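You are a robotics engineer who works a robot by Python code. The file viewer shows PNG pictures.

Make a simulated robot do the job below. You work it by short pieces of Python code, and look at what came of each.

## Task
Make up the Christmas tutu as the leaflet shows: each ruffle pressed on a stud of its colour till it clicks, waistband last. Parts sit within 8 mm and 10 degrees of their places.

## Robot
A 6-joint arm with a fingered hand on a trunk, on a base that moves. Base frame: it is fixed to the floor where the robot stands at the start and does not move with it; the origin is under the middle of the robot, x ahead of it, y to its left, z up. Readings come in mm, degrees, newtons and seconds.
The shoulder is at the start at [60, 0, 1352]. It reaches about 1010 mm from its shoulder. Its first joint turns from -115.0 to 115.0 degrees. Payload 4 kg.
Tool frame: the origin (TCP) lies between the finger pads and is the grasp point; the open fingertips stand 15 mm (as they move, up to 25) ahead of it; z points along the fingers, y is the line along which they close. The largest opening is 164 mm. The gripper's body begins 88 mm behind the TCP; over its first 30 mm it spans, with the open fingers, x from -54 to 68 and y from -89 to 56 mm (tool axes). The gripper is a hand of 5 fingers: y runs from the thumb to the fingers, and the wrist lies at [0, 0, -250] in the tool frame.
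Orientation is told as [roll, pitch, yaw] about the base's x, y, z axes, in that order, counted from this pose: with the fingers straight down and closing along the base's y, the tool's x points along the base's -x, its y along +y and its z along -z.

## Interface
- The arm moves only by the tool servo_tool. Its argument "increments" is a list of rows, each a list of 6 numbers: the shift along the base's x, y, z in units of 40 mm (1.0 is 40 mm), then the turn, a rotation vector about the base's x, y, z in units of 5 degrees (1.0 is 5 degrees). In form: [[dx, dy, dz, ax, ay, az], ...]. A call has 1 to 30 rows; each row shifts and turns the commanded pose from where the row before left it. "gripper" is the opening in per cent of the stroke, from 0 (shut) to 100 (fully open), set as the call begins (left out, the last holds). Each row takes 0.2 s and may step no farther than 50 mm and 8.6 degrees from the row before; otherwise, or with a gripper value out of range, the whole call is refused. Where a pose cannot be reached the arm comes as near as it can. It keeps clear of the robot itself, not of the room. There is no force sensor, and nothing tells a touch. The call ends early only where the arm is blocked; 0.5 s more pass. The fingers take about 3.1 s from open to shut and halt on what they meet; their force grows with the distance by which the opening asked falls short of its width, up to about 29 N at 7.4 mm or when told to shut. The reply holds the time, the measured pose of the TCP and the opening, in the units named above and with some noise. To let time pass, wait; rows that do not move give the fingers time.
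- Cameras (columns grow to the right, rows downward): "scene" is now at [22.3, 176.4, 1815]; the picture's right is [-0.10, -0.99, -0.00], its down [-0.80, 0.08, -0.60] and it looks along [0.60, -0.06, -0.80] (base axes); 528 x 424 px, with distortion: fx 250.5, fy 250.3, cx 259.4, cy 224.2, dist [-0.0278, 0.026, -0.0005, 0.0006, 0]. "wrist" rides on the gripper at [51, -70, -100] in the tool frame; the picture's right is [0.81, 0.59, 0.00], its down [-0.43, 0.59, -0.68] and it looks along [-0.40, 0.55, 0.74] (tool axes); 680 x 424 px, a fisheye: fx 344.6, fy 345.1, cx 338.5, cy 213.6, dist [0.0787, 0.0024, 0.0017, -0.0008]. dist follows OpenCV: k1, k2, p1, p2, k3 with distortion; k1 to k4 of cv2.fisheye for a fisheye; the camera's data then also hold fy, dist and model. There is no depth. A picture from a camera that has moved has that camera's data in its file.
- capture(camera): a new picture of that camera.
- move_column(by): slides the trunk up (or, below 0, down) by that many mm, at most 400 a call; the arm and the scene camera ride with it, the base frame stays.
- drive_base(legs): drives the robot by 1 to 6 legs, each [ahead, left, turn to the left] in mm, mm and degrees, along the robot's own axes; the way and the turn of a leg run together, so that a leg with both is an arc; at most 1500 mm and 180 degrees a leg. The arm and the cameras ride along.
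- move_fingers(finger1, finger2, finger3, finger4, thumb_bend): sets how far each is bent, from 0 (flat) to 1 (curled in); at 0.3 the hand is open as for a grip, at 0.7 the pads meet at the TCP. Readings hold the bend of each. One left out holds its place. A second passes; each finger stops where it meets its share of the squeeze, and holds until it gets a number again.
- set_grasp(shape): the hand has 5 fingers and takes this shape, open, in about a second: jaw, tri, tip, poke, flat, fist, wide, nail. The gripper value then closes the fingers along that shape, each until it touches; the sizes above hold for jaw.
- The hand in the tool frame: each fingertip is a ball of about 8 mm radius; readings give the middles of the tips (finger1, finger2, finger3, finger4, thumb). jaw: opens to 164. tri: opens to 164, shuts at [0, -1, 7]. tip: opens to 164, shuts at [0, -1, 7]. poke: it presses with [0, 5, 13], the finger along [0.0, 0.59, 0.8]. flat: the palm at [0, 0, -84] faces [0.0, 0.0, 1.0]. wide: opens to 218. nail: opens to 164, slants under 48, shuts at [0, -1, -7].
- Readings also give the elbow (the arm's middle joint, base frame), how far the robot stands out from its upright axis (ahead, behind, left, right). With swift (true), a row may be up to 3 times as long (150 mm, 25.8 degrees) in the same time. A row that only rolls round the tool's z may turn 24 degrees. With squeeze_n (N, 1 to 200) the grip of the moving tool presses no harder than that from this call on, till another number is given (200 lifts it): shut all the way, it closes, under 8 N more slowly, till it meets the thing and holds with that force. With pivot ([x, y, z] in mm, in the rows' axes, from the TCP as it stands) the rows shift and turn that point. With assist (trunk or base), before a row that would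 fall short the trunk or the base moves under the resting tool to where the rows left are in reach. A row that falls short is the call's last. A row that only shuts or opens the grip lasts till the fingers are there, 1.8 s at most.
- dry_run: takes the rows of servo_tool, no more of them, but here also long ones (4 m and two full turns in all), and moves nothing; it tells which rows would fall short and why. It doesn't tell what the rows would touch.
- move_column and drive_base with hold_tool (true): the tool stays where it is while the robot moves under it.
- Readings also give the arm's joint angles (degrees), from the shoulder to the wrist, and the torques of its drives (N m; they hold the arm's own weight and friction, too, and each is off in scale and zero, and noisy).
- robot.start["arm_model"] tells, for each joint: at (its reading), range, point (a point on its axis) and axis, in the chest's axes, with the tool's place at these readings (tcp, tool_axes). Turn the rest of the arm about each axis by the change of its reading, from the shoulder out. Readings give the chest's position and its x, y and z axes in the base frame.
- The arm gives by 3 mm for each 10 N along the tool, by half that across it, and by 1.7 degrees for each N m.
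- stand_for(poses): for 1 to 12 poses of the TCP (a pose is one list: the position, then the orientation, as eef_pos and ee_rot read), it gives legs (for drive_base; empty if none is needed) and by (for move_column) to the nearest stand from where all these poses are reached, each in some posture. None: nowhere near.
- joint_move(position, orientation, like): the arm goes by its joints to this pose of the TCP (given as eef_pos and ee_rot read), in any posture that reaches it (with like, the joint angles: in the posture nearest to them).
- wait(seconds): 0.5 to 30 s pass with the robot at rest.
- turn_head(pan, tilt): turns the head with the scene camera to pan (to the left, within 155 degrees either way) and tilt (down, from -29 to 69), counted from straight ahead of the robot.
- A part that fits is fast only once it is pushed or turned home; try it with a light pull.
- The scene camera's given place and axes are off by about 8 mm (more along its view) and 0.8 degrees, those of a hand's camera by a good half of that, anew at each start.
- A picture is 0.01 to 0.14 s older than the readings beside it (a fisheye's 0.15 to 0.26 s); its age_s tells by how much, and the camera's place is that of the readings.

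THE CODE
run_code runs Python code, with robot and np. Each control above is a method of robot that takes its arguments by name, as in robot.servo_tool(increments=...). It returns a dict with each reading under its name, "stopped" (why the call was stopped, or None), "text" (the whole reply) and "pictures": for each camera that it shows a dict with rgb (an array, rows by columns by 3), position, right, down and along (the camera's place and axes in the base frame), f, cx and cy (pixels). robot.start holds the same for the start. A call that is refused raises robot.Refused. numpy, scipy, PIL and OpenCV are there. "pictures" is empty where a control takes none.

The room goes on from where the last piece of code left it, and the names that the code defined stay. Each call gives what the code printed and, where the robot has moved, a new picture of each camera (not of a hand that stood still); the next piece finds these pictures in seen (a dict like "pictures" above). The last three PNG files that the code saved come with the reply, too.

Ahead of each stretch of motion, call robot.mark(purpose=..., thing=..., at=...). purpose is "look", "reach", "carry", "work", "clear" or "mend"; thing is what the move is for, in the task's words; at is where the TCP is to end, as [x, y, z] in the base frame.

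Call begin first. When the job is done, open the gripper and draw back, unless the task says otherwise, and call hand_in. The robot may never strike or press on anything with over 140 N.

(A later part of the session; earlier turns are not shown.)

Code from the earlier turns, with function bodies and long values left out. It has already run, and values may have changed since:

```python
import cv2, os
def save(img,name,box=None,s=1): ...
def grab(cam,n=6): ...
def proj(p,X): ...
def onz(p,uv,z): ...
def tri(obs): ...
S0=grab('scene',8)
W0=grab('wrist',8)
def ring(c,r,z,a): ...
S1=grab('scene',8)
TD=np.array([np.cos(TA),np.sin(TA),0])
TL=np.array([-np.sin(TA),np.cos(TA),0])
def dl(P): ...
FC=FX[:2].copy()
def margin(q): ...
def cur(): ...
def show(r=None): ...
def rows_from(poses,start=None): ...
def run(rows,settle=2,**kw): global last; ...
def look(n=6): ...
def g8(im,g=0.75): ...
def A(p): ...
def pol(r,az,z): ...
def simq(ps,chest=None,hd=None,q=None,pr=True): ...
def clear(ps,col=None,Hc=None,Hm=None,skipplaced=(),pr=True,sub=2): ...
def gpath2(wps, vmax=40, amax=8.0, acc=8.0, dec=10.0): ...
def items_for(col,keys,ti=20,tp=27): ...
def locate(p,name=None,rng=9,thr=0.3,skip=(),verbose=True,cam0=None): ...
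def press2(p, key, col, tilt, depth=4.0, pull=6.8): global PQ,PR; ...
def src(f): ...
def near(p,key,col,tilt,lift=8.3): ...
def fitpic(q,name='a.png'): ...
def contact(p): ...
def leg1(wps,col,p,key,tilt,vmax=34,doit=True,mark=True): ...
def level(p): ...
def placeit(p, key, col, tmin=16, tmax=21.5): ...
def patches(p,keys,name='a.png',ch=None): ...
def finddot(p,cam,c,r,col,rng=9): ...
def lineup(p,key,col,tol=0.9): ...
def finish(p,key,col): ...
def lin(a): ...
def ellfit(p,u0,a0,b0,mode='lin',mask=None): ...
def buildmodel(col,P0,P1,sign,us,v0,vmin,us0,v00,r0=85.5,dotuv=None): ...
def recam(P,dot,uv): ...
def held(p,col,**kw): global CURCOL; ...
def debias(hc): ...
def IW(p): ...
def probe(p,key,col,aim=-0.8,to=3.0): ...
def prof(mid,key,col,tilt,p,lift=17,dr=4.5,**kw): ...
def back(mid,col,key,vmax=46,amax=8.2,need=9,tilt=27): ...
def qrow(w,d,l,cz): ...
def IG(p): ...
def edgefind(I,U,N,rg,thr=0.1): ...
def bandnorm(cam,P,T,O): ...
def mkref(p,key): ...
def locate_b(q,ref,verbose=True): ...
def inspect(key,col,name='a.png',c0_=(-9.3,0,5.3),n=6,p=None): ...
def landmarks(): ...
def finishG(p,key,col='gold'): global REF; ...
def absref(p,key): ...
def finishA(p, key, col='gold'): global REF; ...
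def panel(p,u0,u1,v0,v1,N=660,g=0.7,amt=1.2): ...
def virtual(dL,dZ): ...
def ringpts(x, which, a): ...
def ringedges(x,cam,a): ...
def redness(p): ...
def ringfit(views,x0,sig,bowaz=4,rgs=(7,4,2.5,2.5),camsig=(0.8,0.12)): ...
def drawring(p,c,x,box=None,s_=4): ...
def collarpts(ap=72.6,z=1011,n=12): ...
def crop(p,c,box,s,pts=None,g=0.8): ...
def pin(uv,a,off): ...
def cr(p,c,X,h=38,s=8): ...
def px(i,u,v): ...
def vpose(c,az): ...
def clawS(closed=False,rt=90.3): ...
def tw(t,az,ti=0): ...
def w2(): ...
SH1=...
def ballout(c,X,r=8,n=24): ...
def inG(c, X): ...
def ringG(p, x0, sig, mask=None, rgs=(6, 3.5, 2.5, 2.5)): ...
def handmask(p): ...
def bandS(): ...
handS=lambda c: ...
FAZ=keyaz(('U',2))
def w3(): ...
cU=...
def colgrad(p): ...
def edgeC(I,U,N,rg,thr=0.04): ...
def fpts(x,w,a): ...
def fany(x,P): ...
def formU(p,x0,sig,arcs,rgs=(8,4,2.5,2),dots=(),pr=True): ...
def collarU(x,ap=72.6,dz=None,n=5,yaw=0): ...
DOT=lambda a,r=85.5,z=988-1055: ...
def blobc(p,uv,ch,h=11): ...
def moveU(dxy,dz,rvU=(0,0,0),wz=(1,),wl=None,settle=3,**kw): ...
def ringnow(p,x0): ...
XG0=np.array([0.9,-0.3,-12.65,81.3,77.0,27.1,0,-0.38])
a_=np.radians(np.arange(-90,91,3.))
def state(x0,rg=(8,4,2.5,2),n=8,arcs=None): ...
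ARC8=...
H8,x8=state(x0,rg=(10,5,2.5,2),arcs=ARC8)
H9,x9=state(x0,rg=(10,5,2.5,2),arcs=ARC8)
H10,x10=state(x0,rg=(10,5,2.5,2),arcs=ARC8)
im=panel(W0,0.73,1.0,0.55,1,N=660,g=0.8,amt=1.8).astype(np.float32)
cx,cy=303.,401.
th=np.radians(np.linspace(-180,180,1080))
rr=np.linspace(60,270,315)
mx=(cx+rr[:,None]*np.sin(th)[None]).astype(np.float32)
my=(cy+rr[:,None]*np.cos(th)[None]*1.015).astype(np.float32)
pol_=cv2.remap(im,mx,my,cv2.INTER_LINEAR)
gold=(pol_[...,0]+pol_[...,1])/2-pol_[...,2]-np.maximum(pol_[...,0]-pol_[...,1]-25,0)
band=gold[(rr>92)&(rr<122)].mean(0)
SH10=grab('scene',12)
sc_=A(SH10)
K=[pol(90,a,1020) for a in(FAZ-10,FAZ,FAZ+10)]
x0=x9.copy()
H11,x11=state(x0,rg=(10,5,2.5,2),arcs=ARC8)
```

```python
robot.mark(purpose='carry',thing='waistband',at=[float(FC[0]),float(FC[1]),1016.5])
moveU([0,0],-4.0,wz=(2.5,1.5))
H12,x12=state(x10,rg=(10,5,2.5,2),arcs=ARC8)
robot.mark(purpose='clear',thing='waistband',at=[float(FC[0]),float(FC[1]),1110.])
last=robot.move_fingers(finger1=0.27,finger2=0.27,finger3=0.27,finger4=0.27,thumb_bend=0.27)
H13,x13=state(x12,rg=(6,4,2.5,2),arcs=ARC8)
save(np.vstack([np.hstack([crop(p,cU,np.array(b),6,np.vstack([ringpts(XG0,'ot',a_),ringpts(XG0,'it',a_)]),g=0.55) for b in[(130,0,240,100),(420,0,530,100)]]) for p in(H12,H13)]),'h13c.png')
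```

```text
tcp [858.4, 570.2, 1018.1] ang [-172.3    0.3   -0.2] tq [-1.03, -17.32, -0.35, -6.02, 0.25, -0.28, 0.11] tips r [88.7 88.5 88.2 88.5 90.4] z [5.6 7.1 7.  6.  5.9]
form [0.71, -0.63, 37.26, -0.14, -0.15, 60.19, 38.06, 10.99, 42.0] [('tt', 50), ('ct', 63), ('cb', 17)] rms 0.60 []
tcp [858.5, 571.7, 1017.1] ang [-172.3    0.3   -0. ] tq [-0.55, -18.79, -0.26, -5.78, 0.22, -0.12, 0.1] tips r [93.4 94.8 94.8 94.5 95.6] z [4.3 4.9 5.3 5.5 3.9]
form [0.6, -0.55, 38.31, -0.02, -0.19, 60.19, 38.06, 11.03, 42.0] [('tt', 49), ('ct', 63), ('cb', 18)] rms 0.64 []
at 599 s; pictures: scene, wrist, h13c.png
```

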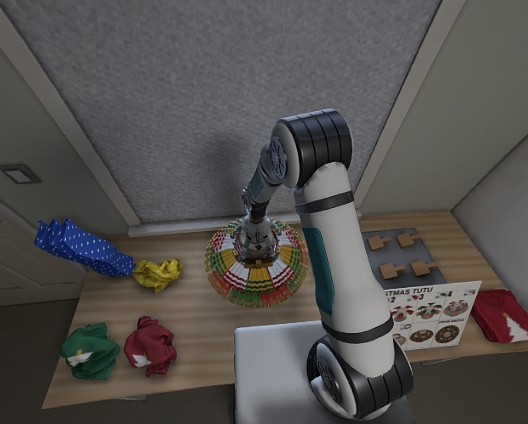

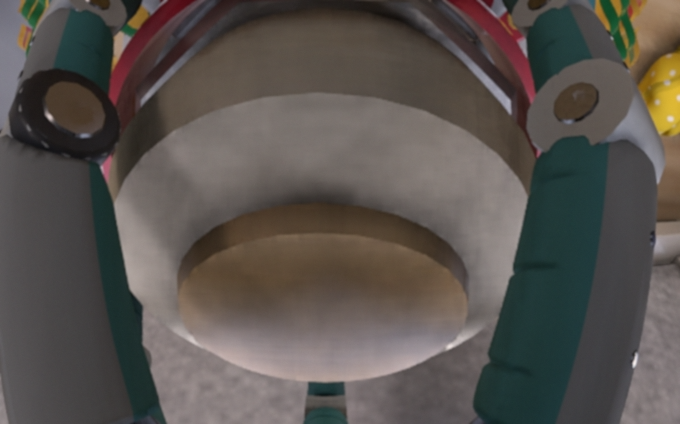

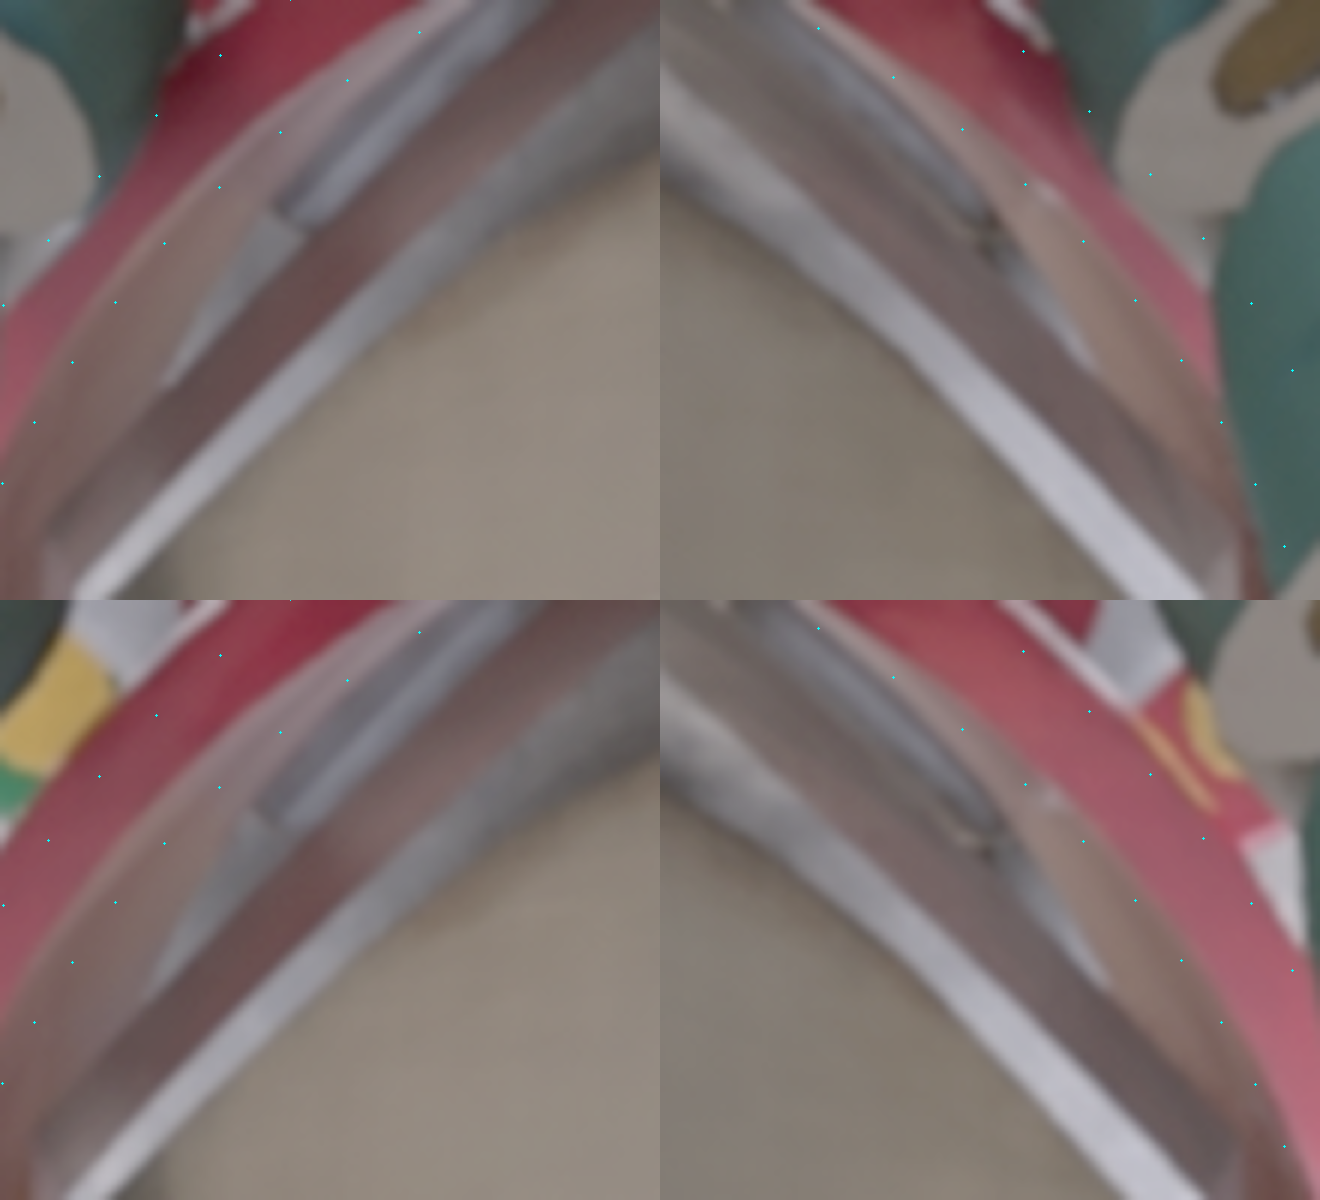

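```python
handS=lambda c:clawS(rt=94.5)
t0=cur()[0]
ENDT=pol(215,238,1125)
def w4(): return [tw(pol(70,238,1128),200,0),tw(ENDT,238,0)]
keep=last;v=dict(last);v['eef_pos']=list(t0+[0,0,88]);last=v
ps5=gpath2(w4(),vmax=36,amax=8,acc=8,dec=9);Q=simq(ps5);cl=clear(ps5);last=keep
print(dl(ENDT))
if Q is not None and min(margin(q) for q in Q)>3 and min(v.min() for v in cl.values())>15:
    robot.mark(purpose='clear',thing='waistband',at=[float(v) for v in ENDT])
    run([[0,0,float(z)/40,0,0,0] for z in(4,9,15,21,21,13,5)],settle=0)
    H14=look(8)
    ps5=gpath2(w4(),vmax=36,amax=8,acc=8,dec=9)
    run(rows_from(ps5),settle=3,gripper=100);show()
    H15=look(10);SF=grab('scene',12)
    save(g8(H14['rgb'],0.8),'h14.png',s=2);save(g8(H15['rgb'],0.8),'h15.png',s=2);save(g8(SF['rgb'],0.8),'sf.png',box=(190,200,330,320),s=9)
```

```text
rows 11 min [-15.5  11.2 111.4  -0.   29.9 -90.9] max [  5.   30.6 139.    0.1  37.8 -20.8] end [  5.   11.2 139.    0.   29.9 -90.9] margin 8.0 maxstep [ 3.2  3.4  4.9  0.   1.8 10.9]
clear:  of 11
[[ 791.9  279.5 1125. ]]
t 604.1 stop None pinch [ 746.4  394.5 1118.3] az,tilt,roll [-121.9    0.    -0.2] q [4.8, 10.5, 0.0, 139.3, 0.0, 29.9, -90.8] bend [0.3, 0.3, 0.3, 0.3, 0.28] open 164.2
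at 604 s; pictures: scene, wrist, h14.png, h15.png, sf.png
```

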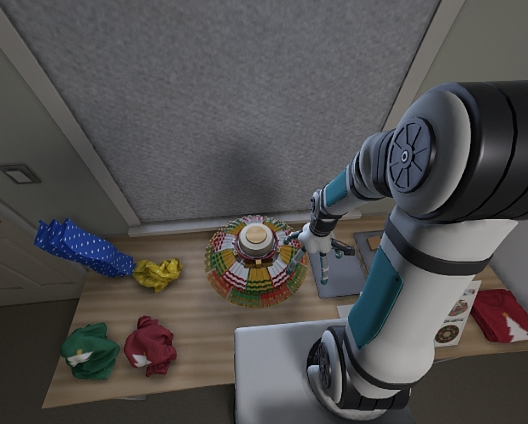

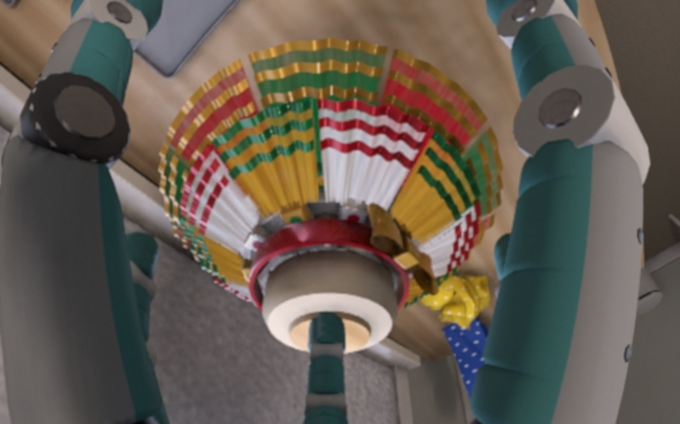

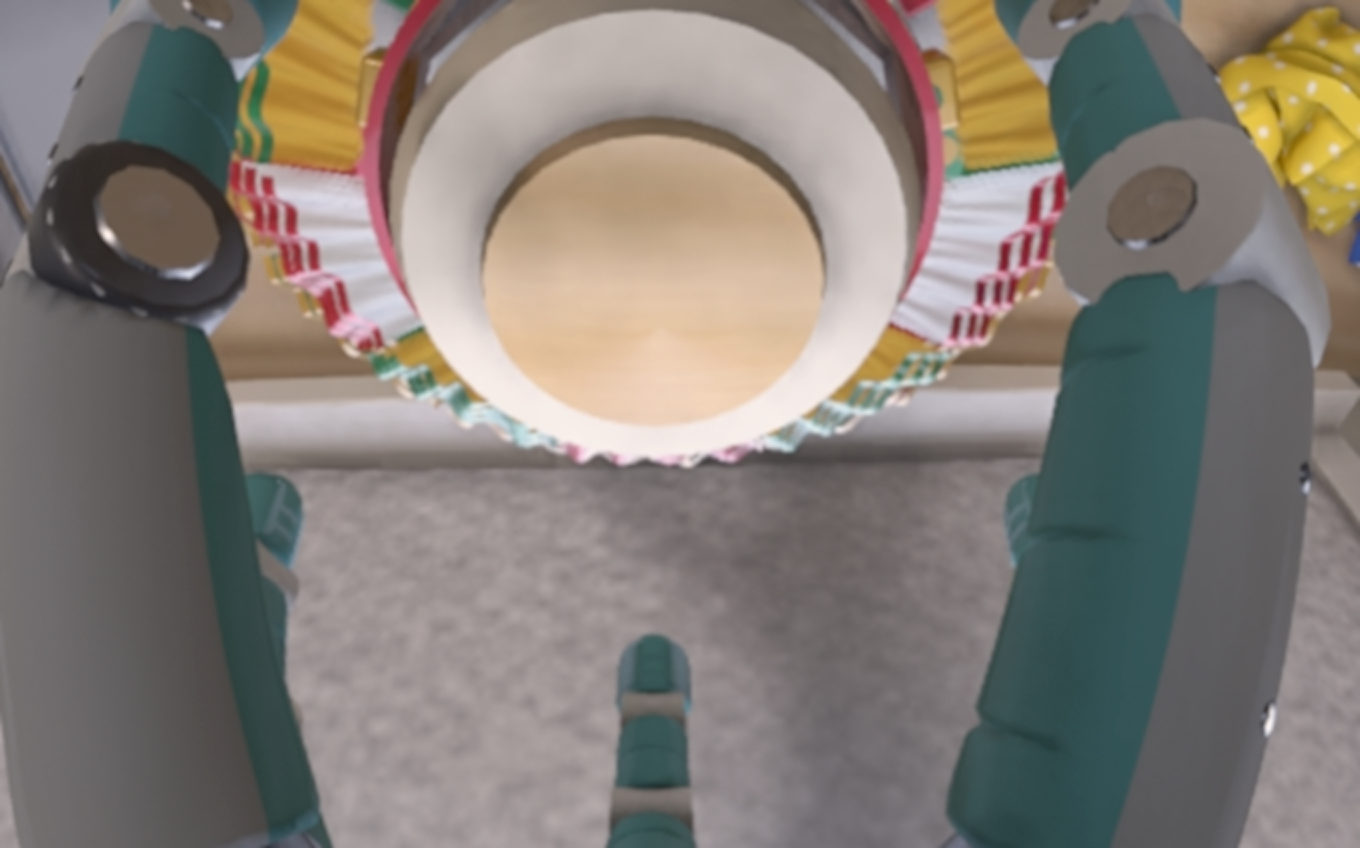

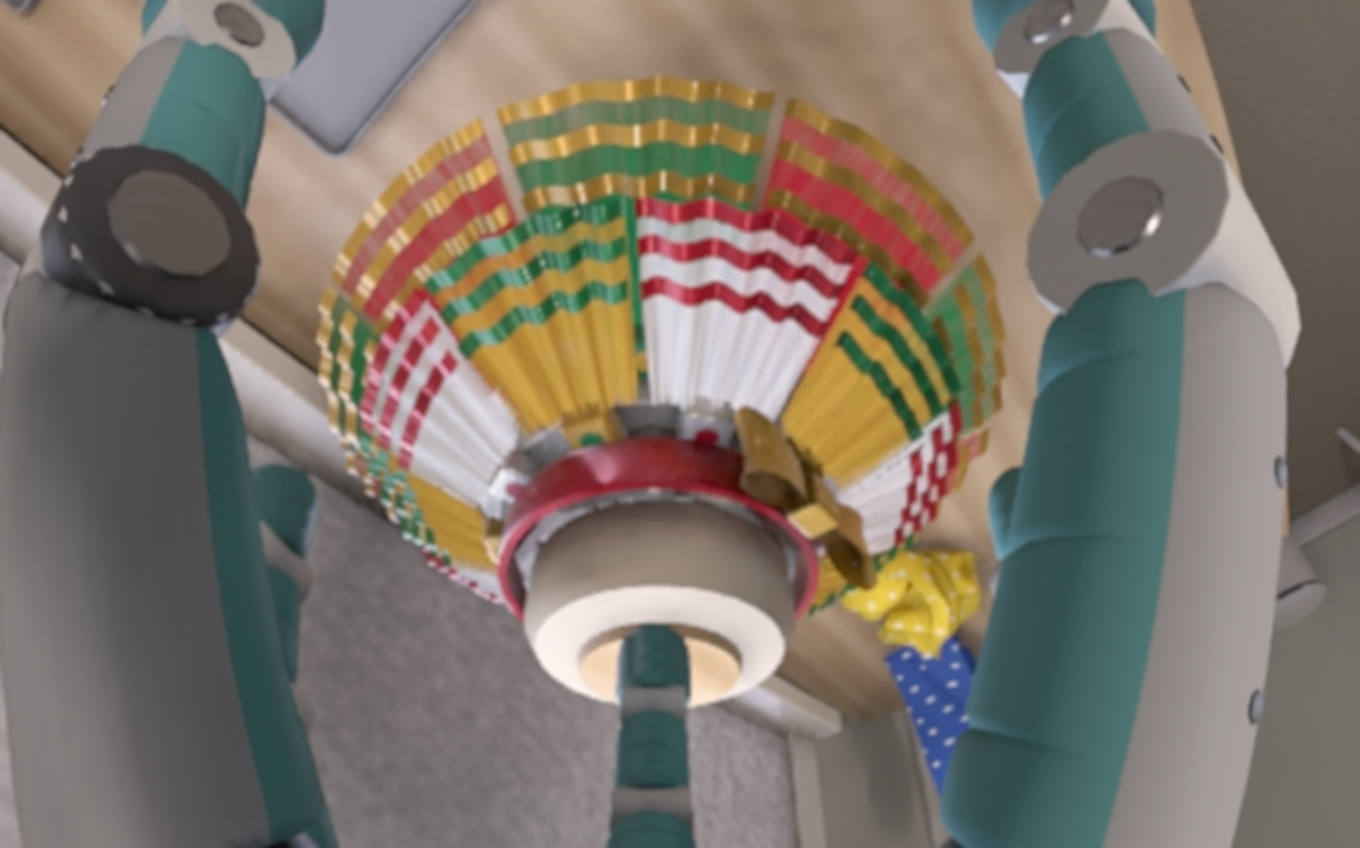

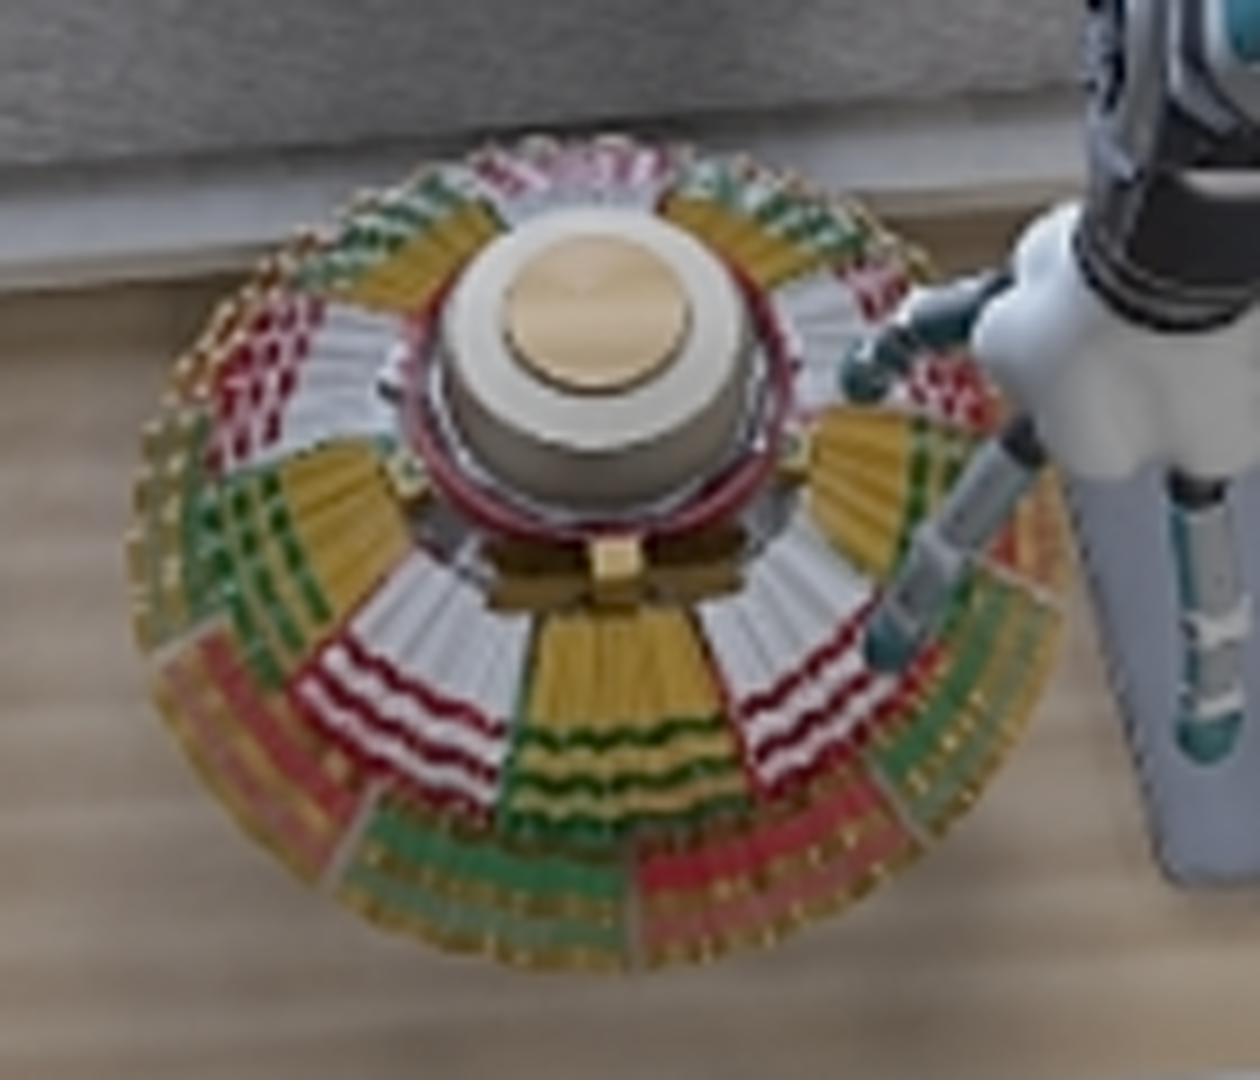

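```python
c15=A(H15)
a_=np.radians(np.arange(0,360,5.))
xw=np.array([FC[0],FC[1],988.3+13.8,82,77.8,27.6,0,0])
front=np.radians(np.arange(226,300,4.))
P=np.vstack([ringpts(xw,'ot',front),ringpts(xw,'ob',front),[pol(85.5,FAZ+36*k,988.1) for k in(1,2,3)],ring(FC,60.2,1054.9,np.arange(0,360,10.)),[pol(90,FAZ+d,1020) for d in(-10,0,10)]])
b=np.array((235,185,450,330))
save(np.vstack([crop(H15,c15,b,5,PP,g=0.65)[::-1,::-1] for PP in(None,P)]),'fin.png')
Kn,e=tri([(c15,np.array([406.5,260.5])),(A(SF),np.array([190+(615+.5)/9-.5,200+(558+.5)/9-.5]))])
print('knot top',Kn,e,'az',np.degrees(np.arctan2(*(Kn[:2]-FC)[::-1]))%360,'wanted',FAZ)
Kz=onz(c15,[406.5,260.5],1020.5)[0];print('knot from the wrist view alone',np.degrees(np.arctan2(*(Kz[:2]-FC)[::-1]))%360,np.hypot(*(Kz[:2]-FC)))
def topview(p,z=790):
    d,l=np.meshgrid(np.linspace(1250,500,330),np.linspace(1400,-650,900),indexing='ij');X=d[...,None]*TD+l[...,None]*TL+[0,0,z]
    uv=proj(A(p),X.reshape(-1,3)).reshape(330,900,2).astype(np.float32);return g8(cv2.remap(p['rgb'],uv[...,0],uv[...,1],cv2.INTER_CUBIC),0.75)
save(np.vstack([topview(p) for p in(S0,S1,SH1,SF)]),'cmp.png')
```

```text
knot top [ 766.9  557.6 1020.3] [array([ 0.5, -0.5]), array([-0. , -0.2])] az 188.52027937377986 wanted 187.4365055977384
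knot from the wrist view alone 188.40908033081507 91.59488363312302
at 604 s; pictures: fin.png, cmp.png
```

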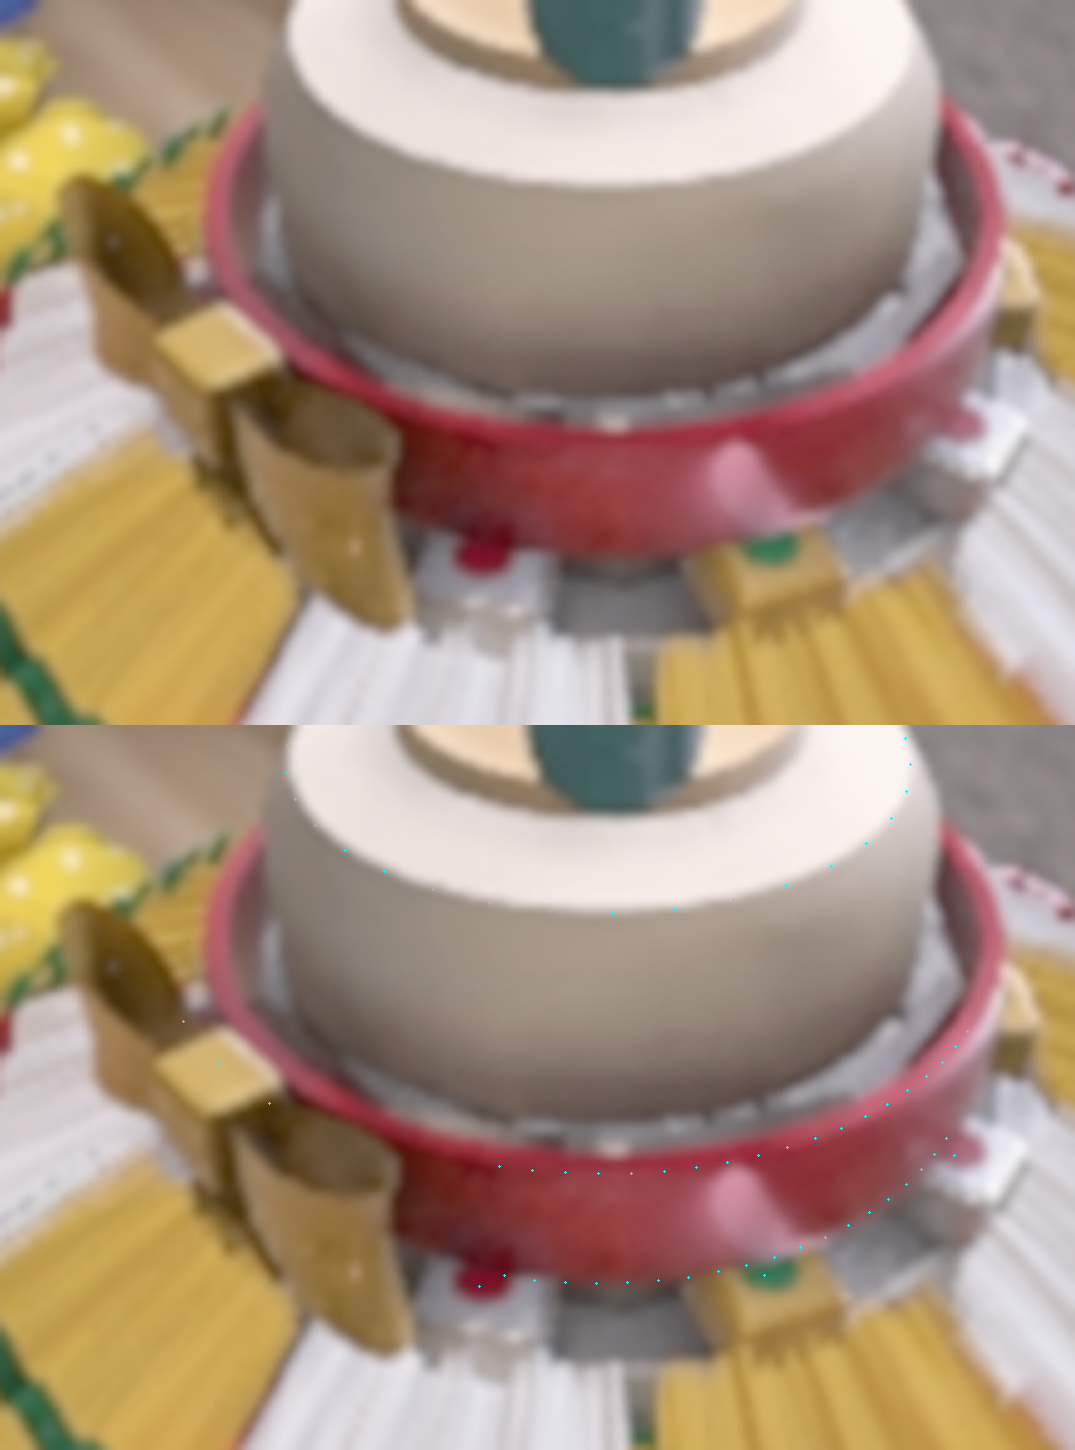

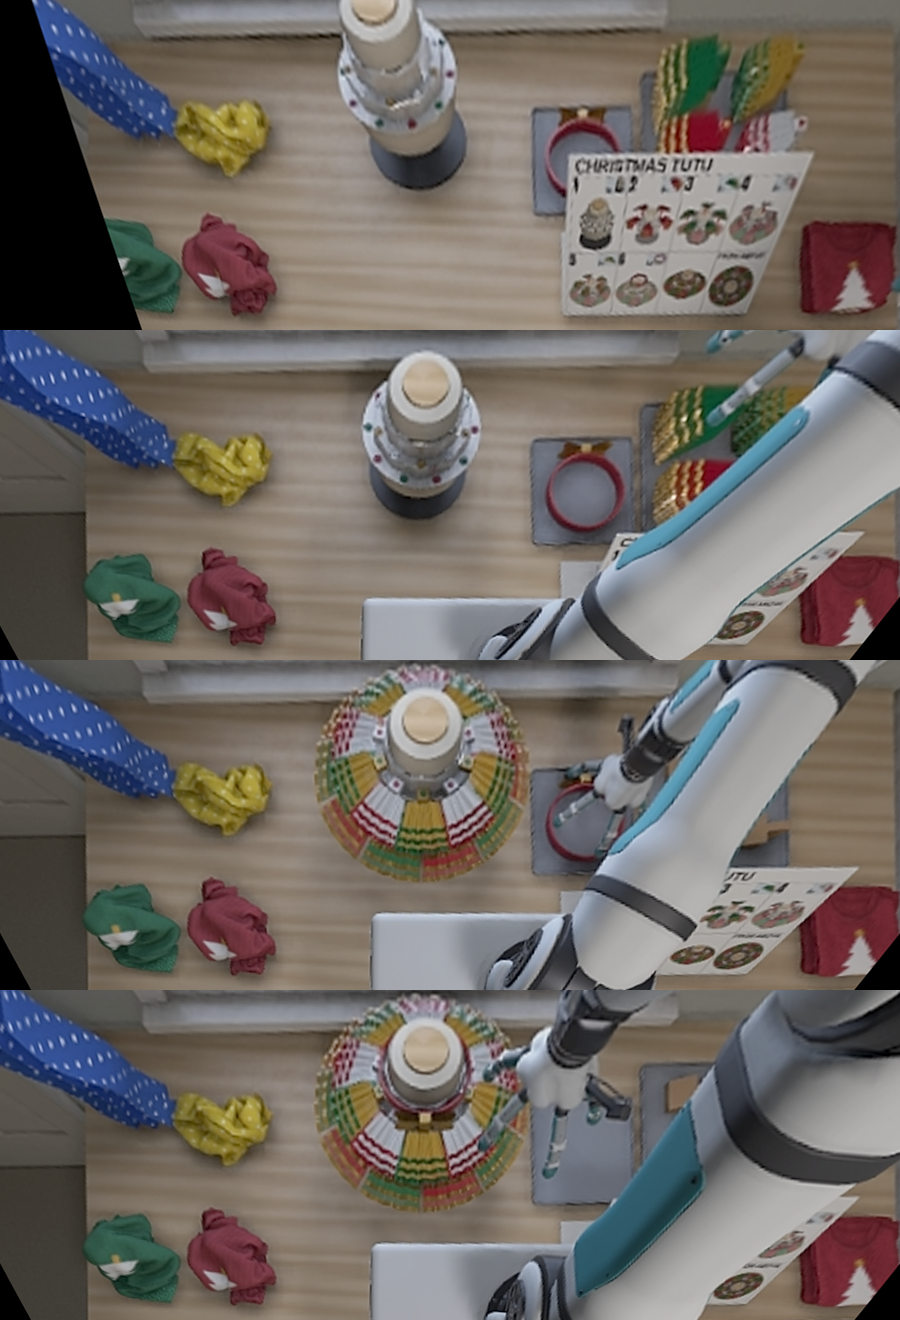

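Request:
hand_in()

```text
Handed in.
```

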